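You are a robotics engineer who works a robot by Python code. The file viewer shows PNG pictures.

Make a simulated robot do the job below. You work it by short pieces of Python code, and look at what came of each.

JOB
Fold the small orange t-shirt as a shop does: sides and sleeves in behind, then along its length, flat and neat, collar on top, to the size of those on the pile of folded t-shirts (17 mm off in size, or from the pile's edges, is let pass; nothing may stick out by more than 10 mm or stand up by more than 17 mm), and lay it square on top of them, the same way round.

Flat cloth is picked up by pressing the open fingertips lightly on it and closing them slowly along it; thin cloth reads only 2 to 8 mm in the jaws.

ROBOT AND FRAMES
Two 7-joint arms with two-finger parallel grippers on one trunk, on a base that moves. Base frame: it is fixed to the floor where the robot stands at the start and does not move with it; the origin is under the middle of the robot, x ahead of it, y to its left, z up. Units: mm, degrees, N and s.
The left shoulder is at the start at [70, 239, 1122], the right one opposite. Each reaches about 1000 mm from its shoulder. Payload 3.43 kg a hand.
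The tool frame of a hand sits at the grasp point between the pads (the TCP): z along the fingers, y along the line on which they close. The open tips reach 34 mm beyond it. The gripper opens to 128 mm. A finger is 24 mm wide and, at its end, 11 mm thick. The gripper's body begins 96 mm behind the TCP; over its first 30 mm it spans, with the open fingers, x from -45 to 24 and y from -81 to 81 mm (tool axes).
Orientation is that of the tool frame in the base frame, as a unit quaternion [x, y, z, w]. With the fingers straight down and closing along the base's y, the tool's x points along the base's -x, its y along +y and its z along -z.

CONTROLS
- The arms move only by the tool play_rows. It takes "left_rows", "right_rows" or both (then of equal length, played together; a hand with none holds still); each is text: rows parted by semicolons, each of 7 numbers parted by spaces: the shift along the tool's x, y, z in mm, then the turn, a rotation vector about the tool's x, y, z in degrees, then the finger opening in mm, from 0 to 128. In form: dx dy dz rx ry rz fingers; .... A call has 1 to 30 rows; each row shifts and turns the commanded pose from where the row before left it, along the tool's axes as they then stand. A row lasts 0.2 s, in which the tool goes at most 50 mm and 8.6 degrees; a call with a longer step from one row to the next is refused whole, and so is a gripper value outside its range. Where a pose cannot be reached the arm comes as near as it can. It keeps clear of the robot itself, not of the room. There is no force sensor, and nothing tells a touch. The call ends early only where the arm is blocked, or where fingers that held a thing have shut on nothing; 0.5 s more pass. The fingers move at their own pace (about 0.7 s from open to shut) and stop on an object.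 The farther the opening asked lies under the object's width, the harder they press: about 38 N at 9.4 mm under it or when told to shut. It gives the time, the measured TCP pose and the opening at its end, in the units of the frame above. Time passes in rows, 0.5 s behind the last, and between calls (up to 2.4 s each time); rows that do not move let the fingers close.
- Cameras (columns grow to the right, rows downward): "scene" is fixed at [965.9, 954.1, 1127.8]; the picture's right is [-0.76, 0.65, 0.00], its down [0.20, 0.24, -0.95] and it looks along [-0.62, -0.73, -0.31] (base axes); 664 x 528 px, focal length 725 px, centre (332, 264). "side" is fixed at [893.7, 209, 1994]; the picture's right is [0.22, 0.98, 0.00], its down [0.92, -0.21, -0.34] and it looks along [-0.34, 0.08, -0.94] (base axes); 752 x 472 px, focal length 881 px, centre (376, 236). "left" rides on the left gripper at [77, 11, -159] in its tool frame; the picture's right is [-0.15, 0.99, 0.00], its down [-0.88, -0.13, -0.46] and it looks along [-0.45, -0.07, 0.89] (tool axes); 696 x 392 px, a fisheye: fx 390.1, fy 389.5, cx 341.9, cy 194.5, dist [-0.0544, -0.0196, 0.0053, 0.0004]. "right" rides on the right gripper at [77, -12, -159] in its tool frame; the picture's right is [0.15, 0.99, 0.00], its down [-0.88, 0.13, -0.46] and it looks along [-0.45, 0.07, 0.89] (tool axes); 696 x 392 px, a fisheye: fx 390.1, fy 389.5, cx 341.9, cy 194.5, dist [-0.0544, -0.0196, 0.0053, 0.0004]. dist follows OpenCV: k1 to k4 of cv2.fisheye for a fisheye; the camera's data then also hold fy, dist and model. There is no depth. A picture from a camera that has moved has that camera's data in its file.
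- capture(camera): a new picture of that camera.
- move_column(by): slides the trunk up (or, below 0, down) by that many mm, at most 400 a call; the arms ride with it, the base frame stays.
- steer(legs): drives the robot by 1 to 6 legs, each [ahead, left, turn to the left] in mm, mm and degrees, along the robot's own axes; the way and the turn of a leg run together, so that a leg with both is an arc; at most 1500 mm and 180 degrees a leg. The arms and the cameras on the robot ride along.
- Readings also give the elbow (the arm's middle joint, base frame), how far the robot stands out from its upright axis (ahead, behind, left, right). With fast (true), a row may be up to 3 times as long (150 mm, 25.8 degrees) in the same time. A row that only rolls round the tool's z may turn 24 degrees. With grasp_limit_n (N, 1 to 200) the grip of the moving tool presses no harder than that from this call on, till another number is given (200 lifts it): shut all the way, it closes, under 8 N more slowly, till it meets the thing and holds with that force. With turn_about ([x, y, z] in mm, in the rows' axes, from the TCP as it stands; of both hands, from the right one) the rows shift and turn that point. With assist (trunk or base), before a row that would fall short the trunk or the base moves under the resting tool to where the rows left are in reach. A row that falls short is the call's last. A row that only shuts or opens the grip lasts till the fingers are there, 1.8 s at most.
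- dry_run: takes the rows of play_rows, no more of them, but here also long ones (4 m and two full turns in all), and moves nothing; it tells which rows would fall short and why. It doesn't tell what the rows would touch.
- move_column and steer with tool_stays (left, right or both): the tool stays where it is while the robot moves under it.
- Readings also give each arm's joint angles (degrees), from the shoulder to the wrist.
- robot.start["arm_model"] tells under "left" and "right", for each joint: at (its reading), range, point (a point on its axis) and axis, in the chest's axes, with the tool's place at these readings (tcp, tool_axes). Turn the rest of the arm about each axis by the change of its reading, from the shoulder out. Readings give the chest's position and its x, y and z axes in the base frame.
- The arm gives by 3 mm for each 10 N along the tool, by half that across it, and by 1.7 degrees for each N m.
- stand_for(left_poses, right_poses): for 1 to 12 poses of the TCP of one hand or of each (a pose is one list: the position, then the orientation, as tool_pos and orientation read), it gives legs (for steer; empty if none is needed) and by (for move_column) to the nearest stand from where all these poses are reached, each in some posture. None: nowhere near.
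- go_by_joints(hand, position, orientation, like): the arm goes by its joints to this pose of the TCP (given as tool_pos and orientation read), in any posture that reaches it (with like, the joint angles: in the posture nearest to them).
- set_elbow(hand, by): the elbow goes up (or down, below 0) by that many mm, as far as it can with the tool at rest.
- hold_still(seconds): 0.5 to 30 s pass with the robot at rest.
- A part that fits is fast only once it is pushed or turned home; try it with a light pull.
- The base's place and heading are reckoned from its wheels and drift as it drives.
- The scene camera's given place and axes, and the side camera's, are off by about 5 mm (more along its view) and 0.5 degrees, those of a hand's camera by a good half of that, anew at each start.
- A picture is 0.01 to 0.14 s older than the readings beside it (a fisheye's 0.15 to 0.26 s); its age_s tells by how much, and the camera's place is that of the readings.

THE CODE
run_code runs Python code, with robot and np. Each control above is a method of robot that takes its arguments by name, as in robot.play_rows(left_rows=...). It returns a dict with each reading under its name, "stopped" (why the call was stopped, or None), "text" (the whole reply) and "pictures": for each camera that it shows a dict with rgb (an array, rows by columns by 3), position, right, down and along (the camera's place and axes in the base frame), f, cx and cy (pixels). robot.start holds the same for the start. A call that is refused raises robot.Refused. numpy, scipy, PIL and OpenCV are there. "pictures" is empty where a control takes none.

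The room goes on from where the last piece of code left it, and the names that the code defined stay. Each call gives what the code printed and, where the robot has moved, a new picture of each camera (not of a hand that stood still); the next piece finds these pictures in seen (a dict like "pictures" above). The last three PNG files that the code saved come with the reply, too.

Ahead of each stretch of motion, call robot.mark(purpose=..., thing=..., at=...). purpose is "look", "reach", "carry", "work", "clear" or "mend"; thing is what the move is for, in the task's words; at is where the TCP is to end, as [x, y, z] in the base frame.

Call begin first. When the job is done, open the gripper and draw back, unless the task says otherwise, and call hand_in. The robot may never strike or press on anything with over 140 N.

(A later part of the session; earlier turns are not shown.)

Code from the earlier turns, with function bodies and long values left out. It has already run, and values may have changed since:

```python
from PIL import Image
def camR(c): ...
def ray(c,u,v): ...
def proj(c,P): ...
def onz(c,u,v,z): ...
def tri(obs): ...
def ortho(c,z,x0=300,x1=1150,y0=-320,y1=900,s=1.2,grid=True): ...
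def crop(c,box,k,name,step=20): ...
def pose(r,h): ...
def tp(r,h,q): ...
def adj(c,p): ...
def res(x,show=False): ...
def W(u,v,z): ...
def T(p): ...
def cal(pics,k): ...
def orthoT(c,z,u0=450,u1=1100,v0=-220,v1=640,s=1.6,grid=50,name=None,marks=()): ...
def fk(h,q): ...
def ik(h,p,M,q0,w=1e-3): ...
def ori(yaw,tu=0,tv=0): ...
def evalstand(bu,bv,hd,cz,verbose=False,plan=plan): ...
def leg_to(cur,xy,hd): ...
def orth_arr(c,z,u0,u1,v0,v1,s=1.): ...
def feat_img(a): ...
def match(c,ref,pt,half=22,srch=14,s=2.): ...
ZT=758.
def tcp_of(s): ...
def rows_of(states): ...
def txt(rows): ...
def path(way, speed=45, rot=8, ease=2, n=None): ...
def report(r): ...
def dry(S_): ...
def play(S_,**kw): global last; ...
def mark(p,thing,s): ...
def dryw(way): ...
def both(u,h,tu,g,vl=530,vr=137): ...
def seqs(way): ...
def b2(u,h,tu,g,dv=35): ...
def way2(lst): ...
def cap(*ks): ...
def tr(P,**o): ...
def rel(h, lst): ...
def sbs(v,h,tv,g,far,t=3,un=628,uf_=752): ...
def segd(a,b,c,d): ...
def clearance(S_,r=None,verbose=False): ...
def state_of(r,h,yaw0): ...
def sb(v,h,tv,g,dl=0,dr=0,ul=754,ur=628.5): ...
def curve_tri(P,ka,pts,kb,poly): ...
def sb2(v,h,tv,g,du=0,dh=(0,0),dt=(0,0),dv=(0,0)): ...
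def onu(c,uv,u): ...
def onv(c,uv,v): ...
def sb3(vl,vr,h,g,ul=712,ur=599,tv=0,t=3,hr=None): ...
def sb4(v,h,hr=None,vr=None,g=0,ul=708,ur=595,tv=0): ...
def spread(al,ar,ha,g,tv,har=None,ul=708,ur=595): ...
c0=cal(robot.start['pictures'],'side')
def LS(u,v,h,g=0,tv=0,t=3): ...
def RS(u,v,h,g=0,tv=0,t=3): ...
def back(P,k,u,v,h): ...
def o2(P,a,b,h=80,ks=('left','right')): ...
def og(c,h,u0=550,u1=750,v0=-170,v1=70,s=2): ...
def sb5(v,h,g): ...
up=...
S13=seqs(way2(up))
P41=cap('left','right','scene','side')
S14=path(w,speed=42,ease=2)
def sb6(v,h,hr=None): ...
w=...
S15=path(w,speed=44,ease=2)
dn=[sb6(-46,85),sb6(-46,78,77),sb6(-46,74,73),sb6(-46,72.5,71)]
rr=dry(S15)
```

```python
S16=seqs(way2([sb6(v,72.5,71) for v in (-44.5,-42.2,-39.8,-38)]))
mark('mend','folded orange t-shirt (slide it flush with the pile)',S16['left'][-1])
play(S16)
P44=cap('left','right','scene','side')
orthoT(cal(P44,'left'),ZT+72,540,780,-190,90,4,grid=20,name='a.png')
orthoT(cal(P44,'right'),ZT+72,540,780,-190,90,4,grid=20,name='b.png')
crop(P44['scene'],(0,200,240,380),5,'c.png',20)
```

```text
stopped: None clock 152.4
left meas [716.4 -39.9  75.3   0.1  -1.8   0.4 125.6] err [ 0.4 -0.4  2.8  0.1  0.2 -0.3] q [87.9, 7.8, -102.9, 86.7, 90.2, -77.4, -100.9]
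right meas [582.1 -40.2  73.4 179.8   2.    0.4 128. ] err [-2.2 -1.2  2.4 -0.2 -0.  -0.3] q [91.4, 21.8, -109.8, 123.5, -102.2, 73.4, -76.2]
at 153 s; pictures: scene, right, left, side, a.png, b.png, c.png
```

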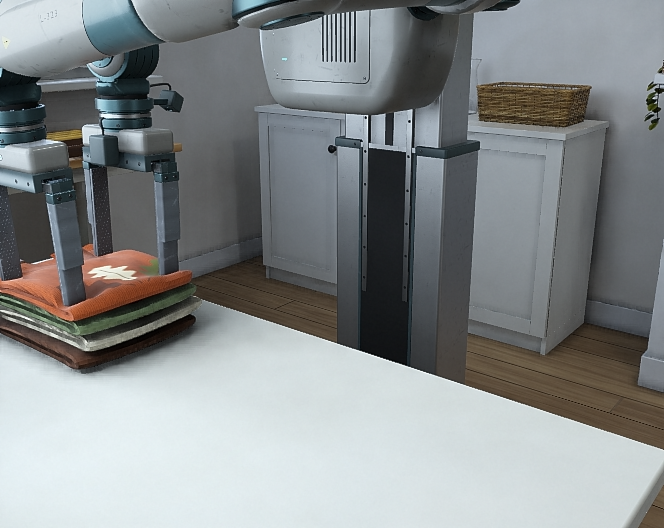

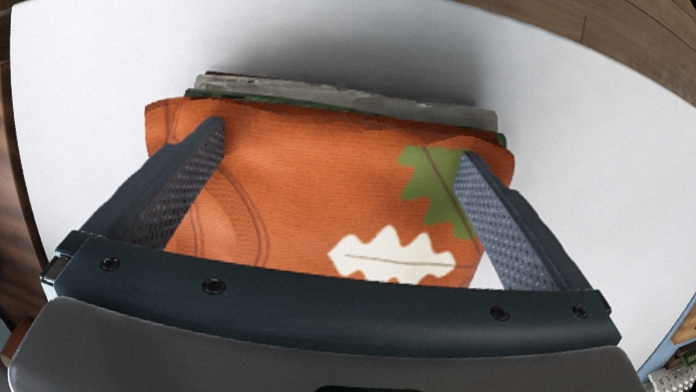

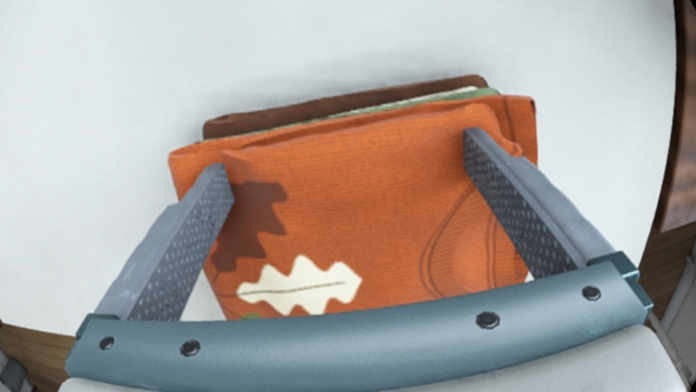

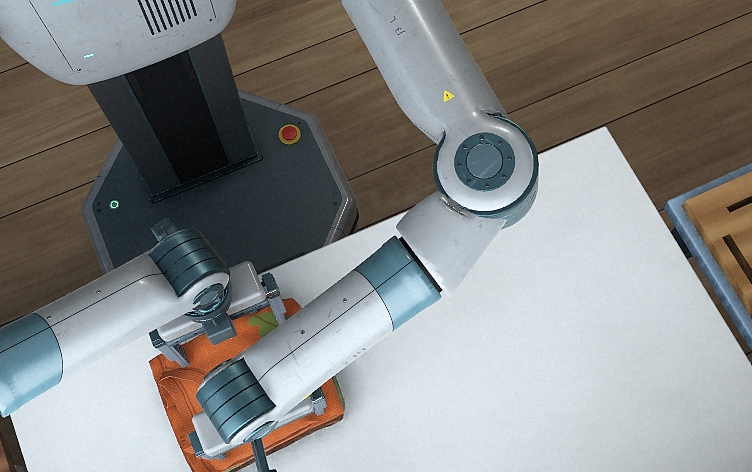

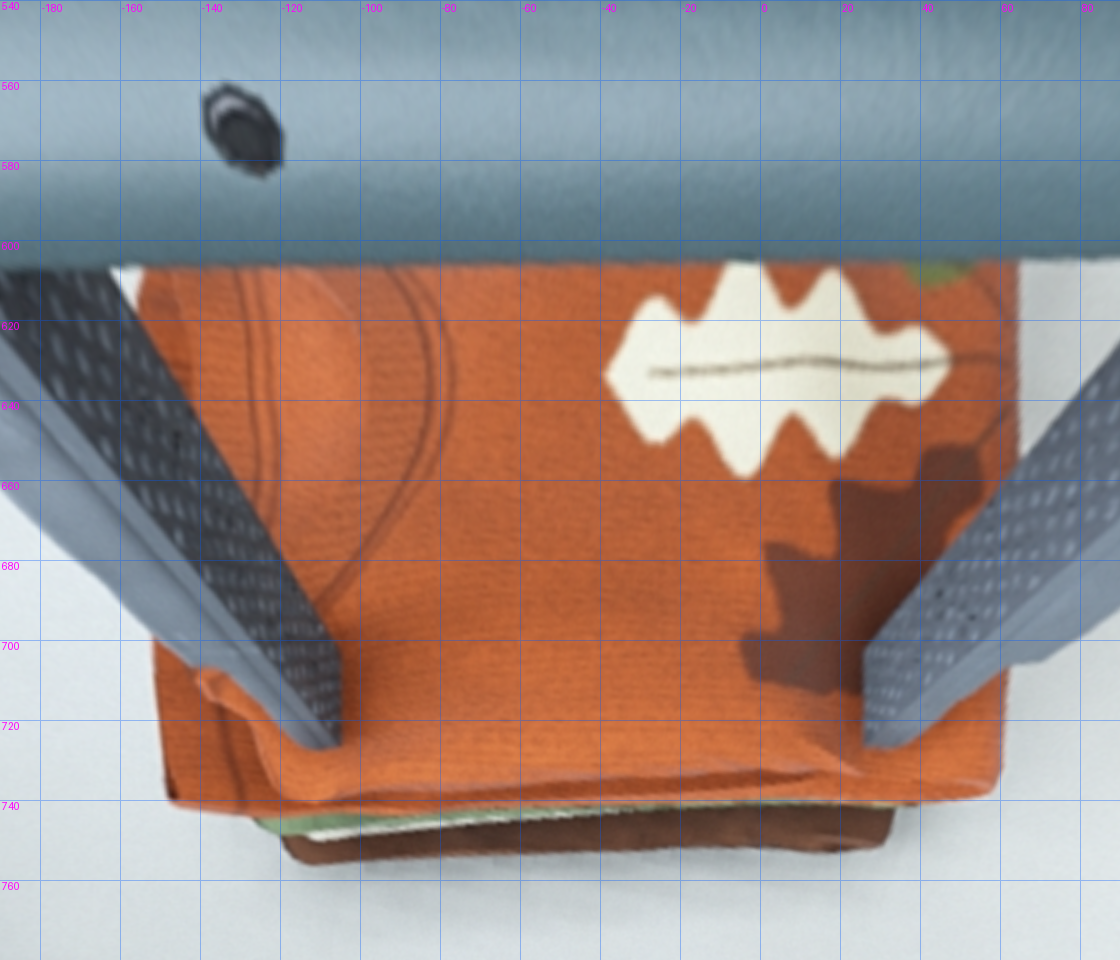

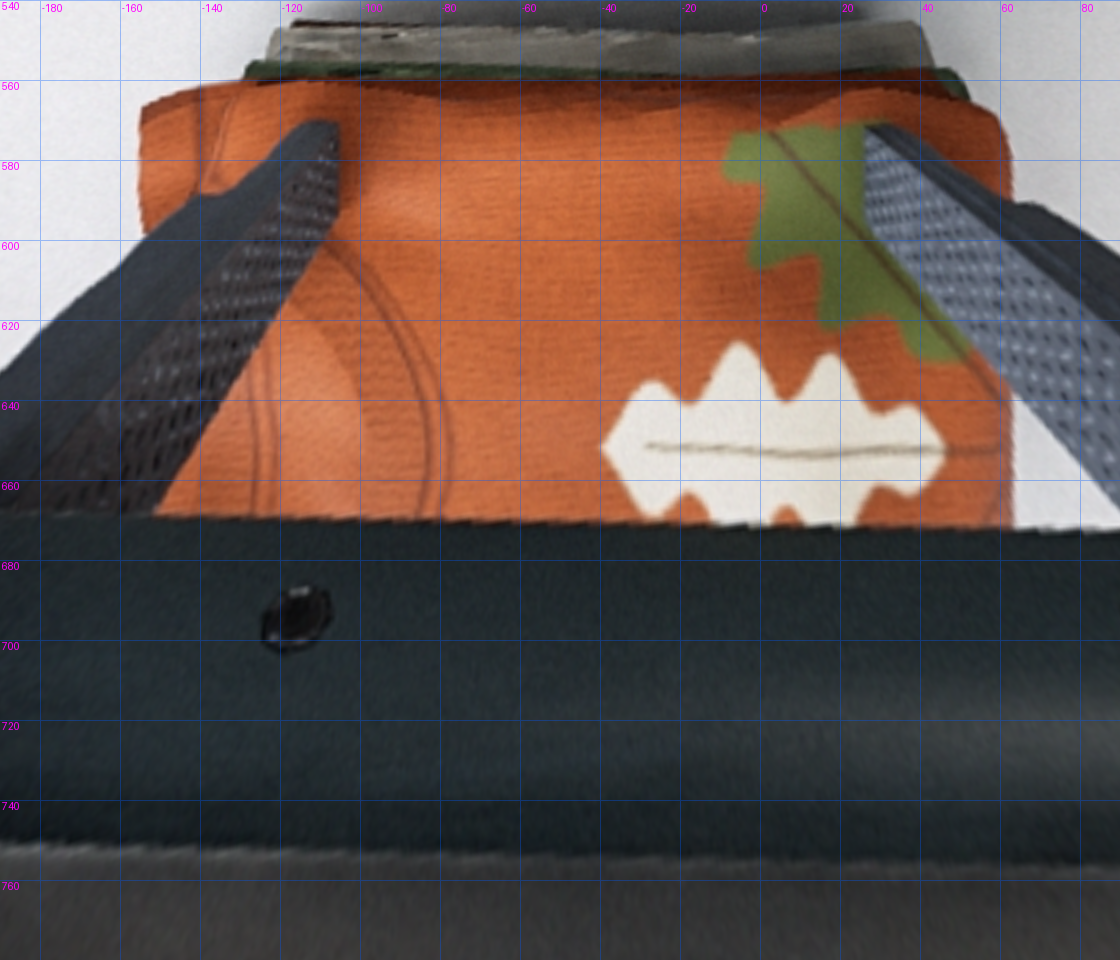

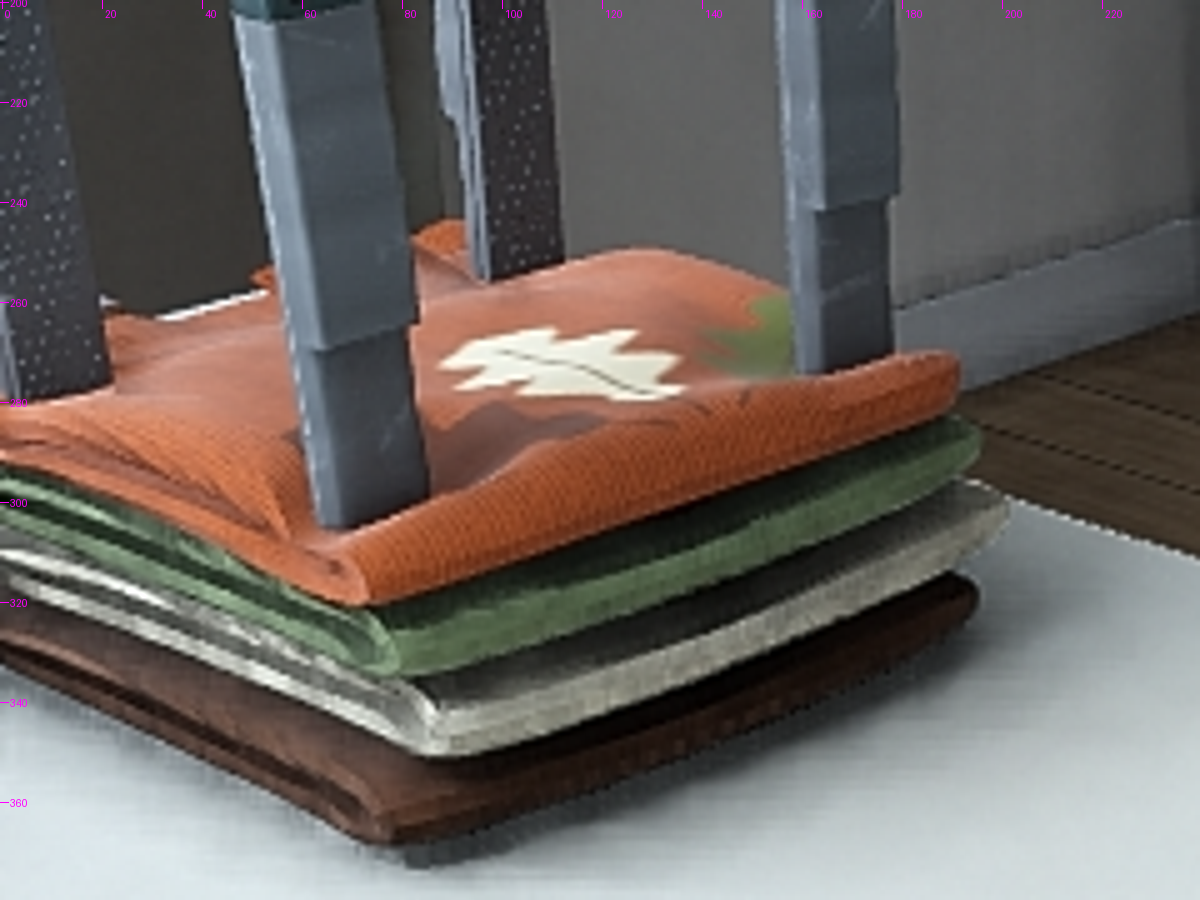

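```python
lst=[sb6(-36,72.5,71),sb6(-34,72.5,71),sb6(-34,73.5,72.5),sb6(-35.5,76.5,76),sb6(-37.5,78,77.5),sb6(-39.5,79,78.5),sb6(-40.5,83),sb6(-40.5,98),sb6(-40.5,122),sb6(-40.5,140)]
S17=seqs(way2(lst))
mark('mend','folded orange t-shirt (slide it flush with the pile)',lst[-1][0])
play(S17)
P45=cap('left','right','scene','side')
orthoT(cal(P45,'left'),ZT+74,540,780,-190,90,4,grid=20,name='a.png')
orthoT(cal(P45,'right'),ZT+74,540,780,-190,90,4,grid=20,name='b.png')
crop(P45['scene'],(0,200,240,380),5,'c.png',20)
```

```text
stopped: None clock 155.3
left meas [716.3 -40.8 140.4   0.1  -1.9   0.7 125.6] err [ 0.3  1.2  0.4  0.1  0.1 -0. ] q [93.0, 8.2, -99.8, 88.3, 94.9, -81.6, -100.5]
right meas [582.9 -41.1 139.9 179.8   1.9   0.9 128. ] err [-1.4  0.4 -0.1 -0.2 -0.1  0.2] q [97.8, 23.3, -105.5, 125.9, -93.8, 75.4, -77.5]
at 155 s; pictures: scene, right, left, side, a.png, b.png, c.png
```

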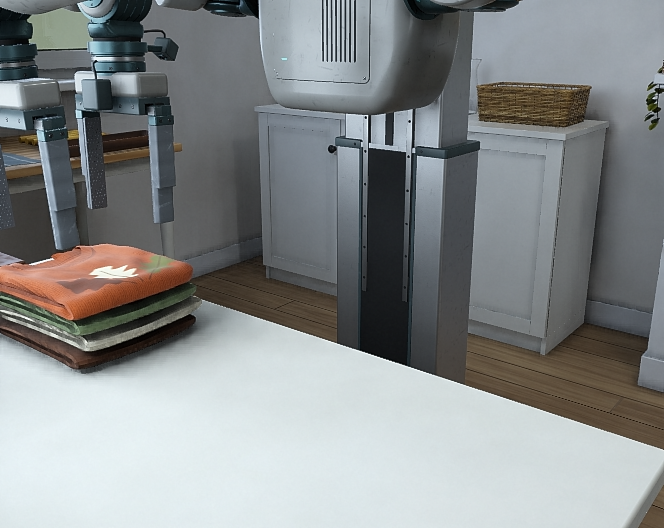

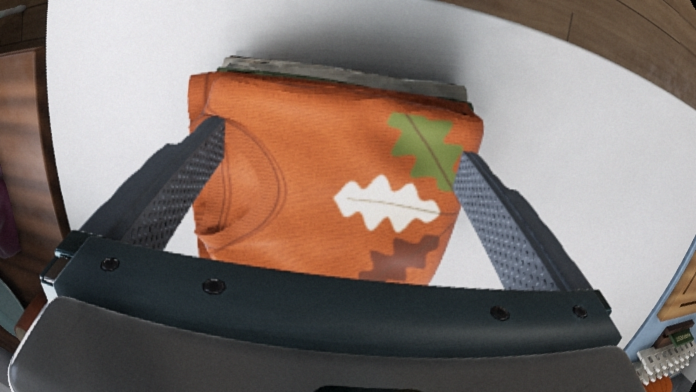

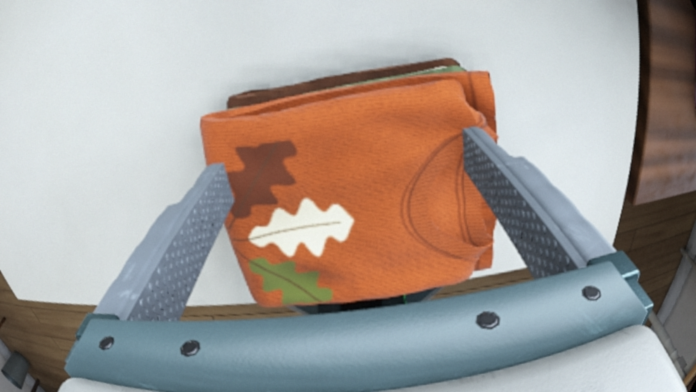

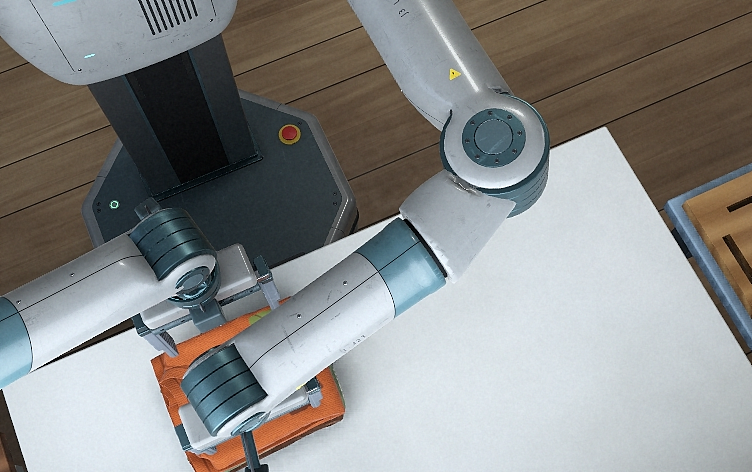

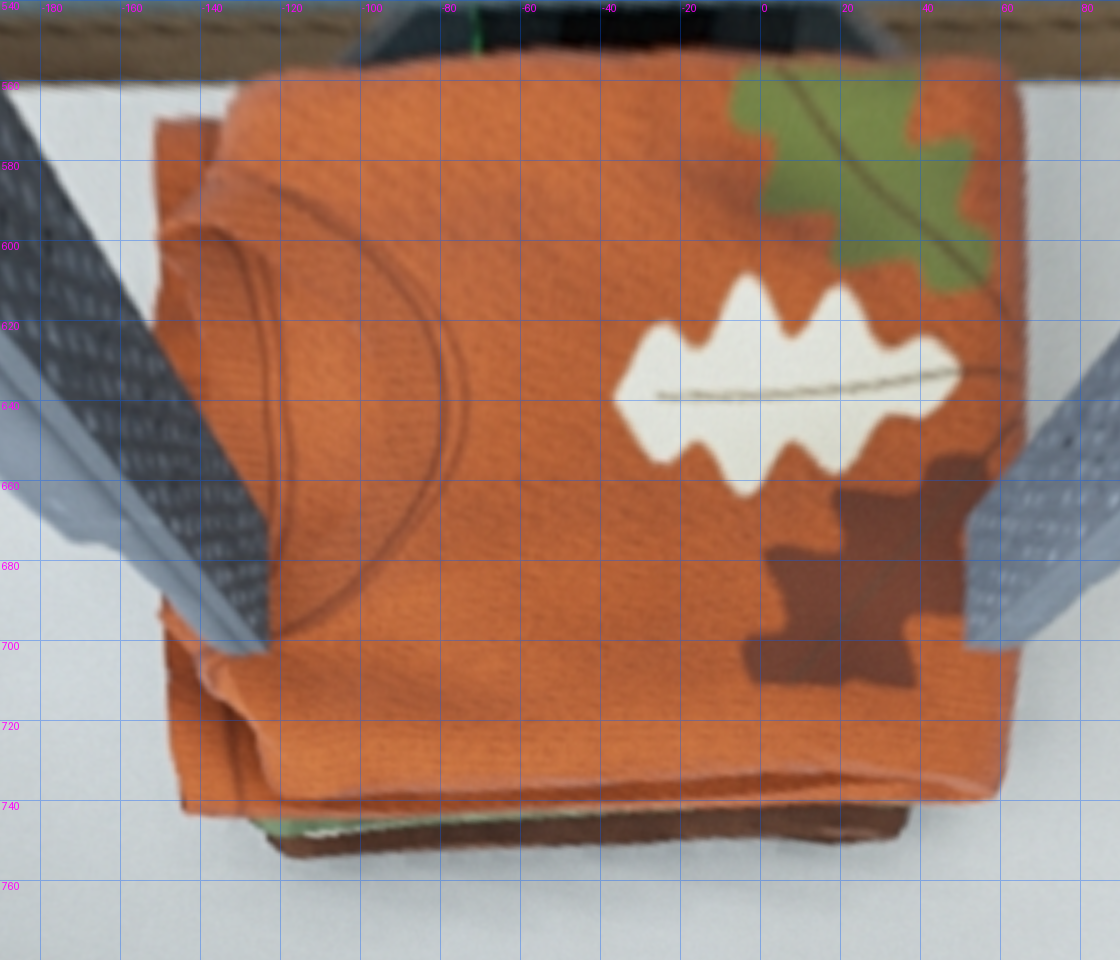

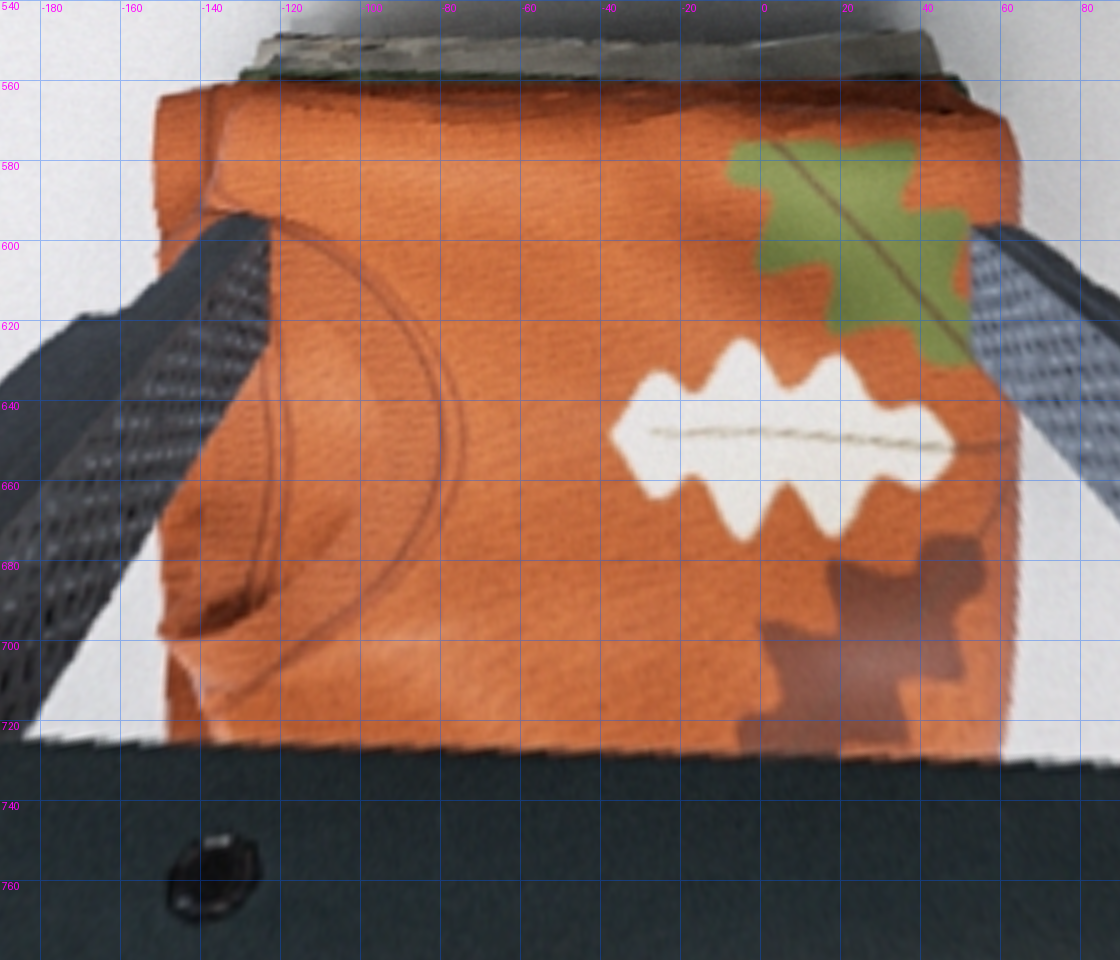

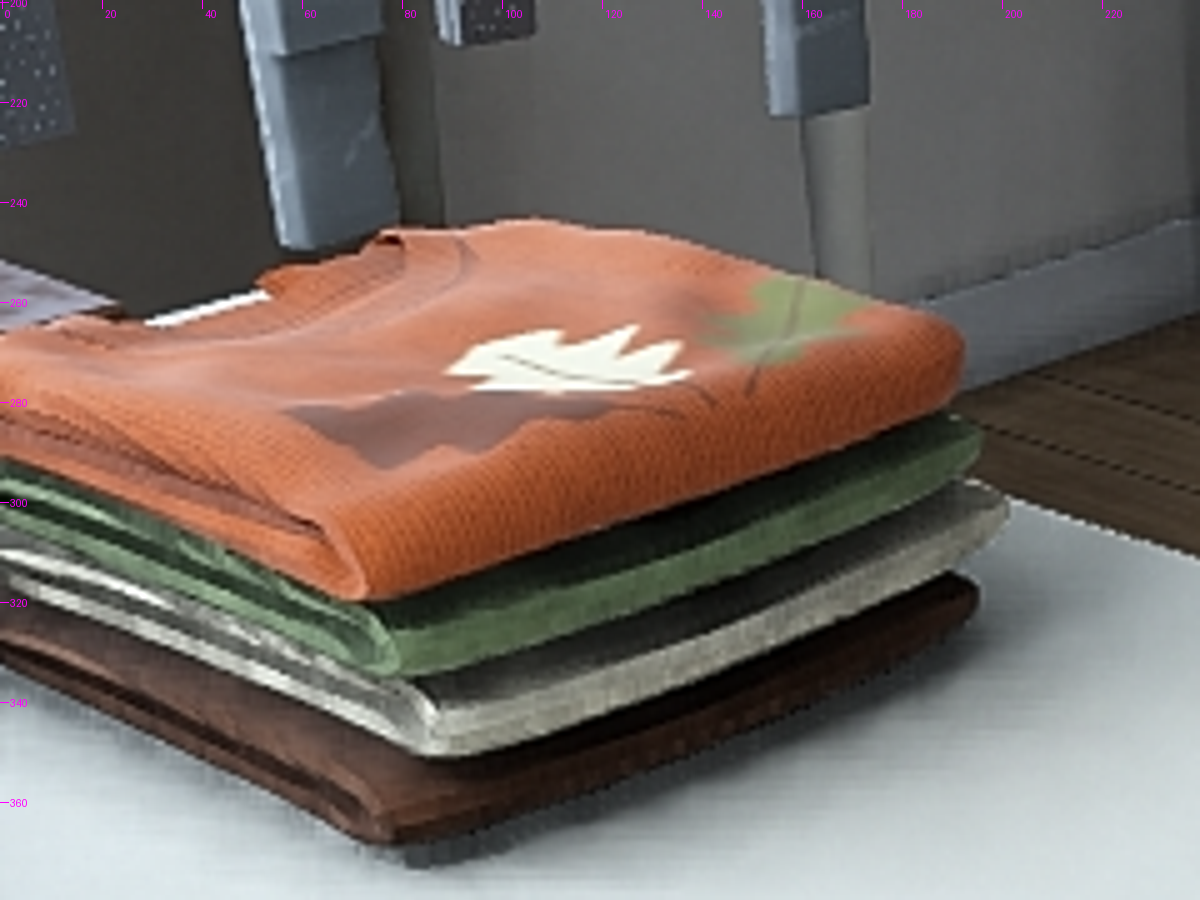

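```python
w={'left':[LS(718,10,185,128,t=1),LS(703,130,218,128,t=0),LS(680,240,230,128,t=0)],
   'right':[RS(572,-95,185,128,t=1),RS(555,-185,218,128,t=0),RS(545,-260,230,128,t=0)]}
S18=path(w,speed=42,ease=2); print(len(S18['left'])-1,clearance(S18)); rr=dry(S18)
if 'every row' in rr['text'] and clearance(S18).min()>-5:
    mark('clear','orange t-shirt',w['left'][-1])
    play(S18)
    P46=cap('left','right','scene','side')
    a=orthoT(cal(P46,'side'),ZT+76,530,770,-190,100,3,grid=20); b=orthoT(c0,ZT+56,530,770,-190,100,3,grid=20)
    o=Image.new('RGB',(a.width*2,a.height)); o.paste(a,(0,0)); o.paste(b,(a.width,0)); o.save('a.png')
    crop(P46['scene'],(0,200,240,380),5,'c.png',20)
    sc=cal(P46,'scene')
    for px in [(107,243.5),(130,246.5),(150,252.5),(170,258),(186,263)]: print(px,onu(sc,px,573))
    print('leaf',o2(P45,(639.5,-37),(648.5,-38),h=74),o2(P45,(633,50),(652,48.5),h=74),o2(P45,(702,-5),(724,-6),h=74),o2(P45,(661.5,18),(681,16.5),h=74))
```

```text
10 [ 15.  16.  26.  55.  98. 136. 183. 236. 291. 333. 347.]
every row is in reach
stopped: None clock 157.8
left meas [679.2 240.  231.2  -0.    0.   -0.  125.6] err [-0.8  1.5  1.2 -0.   0.  -0. ] q [102.9, 46.4, -98.6, 114.0, 98.2, -87.1, -113.1]
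right meas [ 545.2 -260.2  230.2  179.9   -0.2    0.1  128. ] err [-2.1  0.8  0.2 -0.1 -0.2  0.1] q [109.9, 59.0, -103.6, 137.7, -80.5, 84.8, -102.9]
(107, 243.5) [ 573.  -114.2   85. ]
(130, 246.5) [573.  -62.3  90.3]
(150, 252.5) [573.  -20.4  89.9]
(170, 258) [573.   19.4  90.2]
(186, 263) [573.   49.9  89.7]
leaf (array([644.3, -38. ,  81.4]), [0.5, 0.5]) (array([643.2,  43. ,  89.2]), [0.7, 0.7]) (array([708.9,  -8.9,  91.6]), [0.5, 0.5]) (array([670.2,  12.8,  89.6]), [0.7, 0.7])
at 158 s; pictures: scene, right, left, side, a.png, c.png
```

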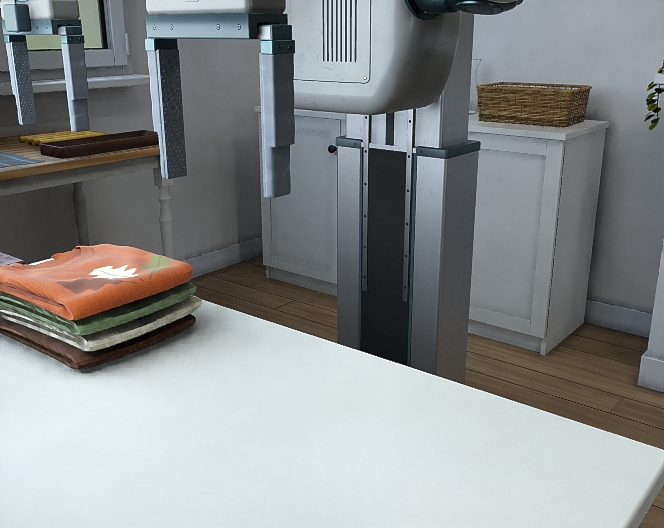

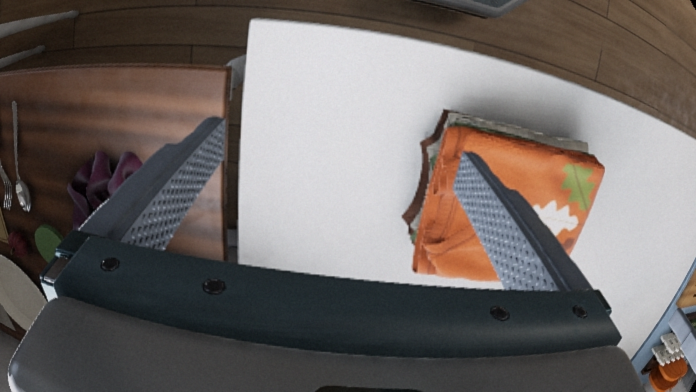

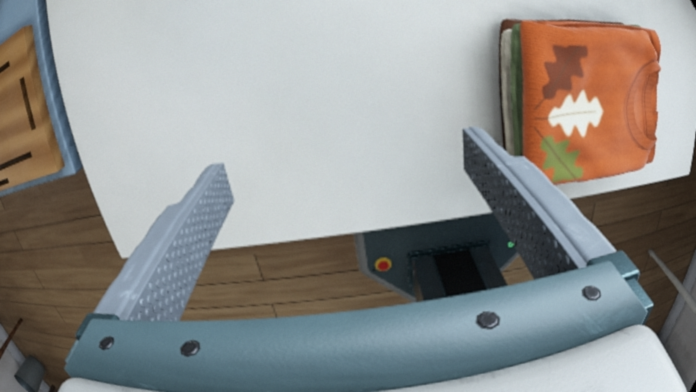

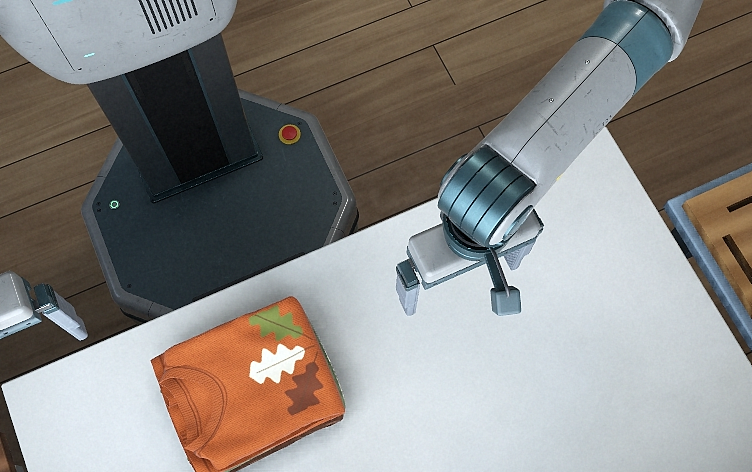

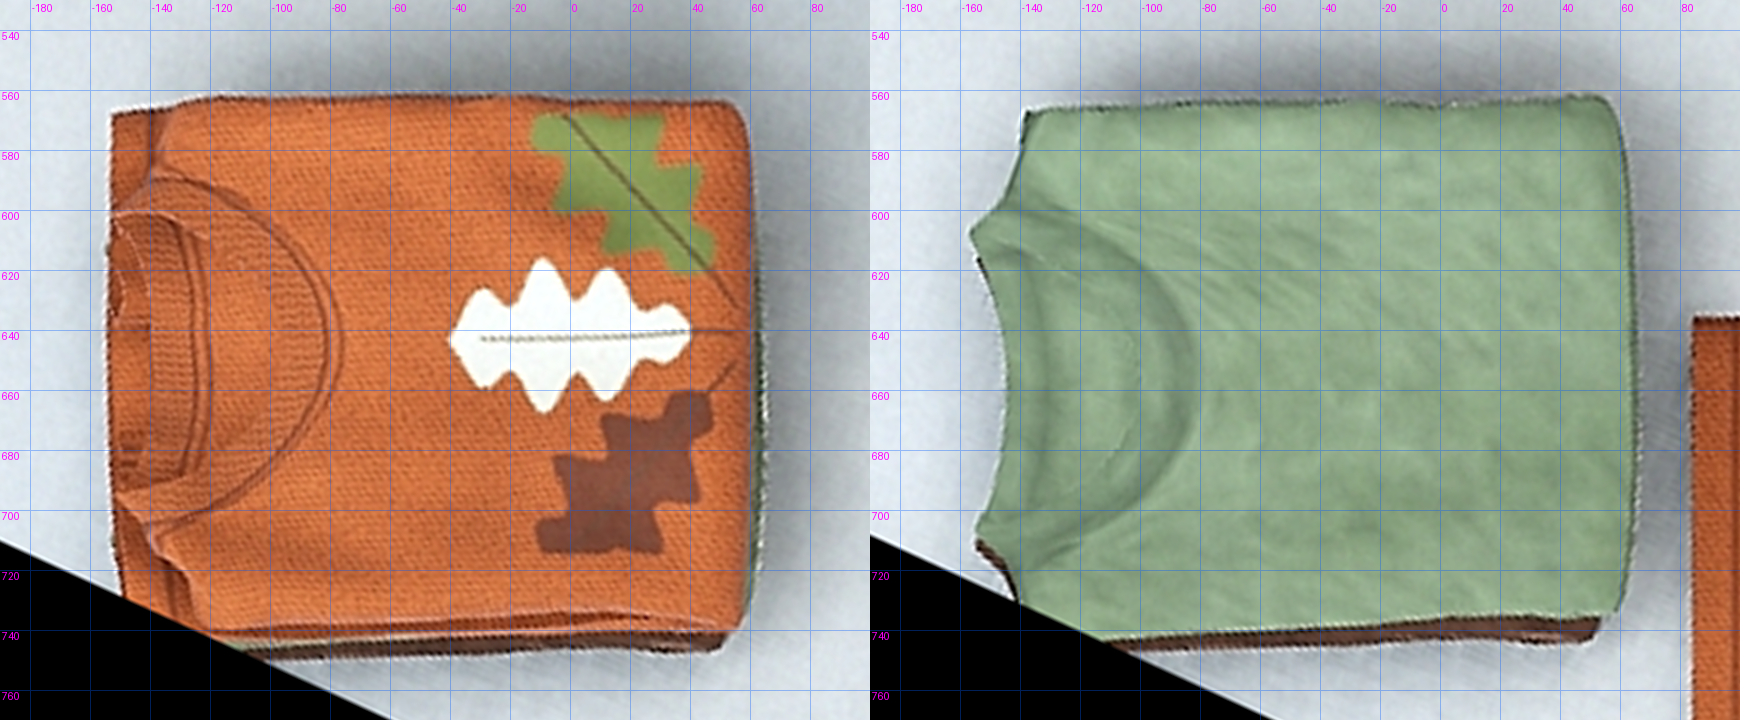

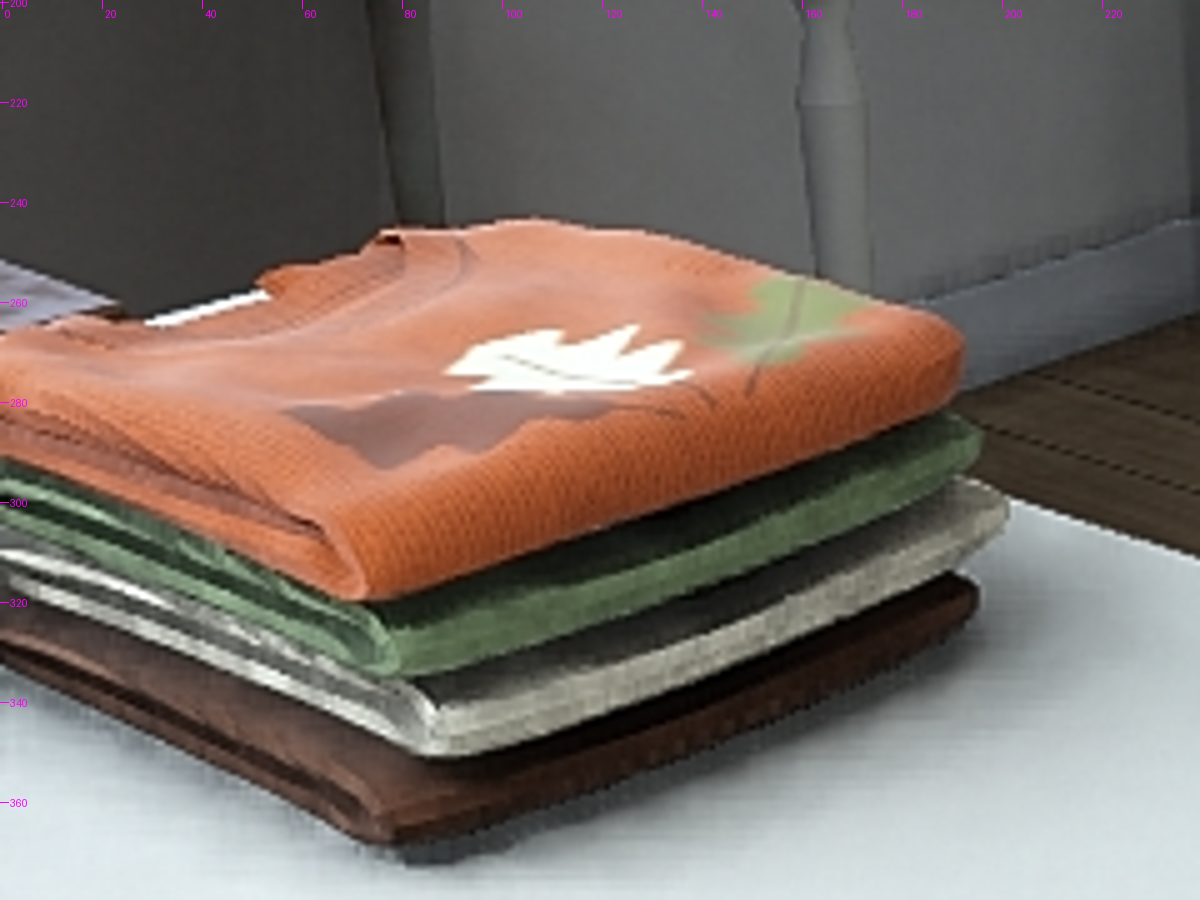

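Request:
hand_in()

```text
Handed in.
```

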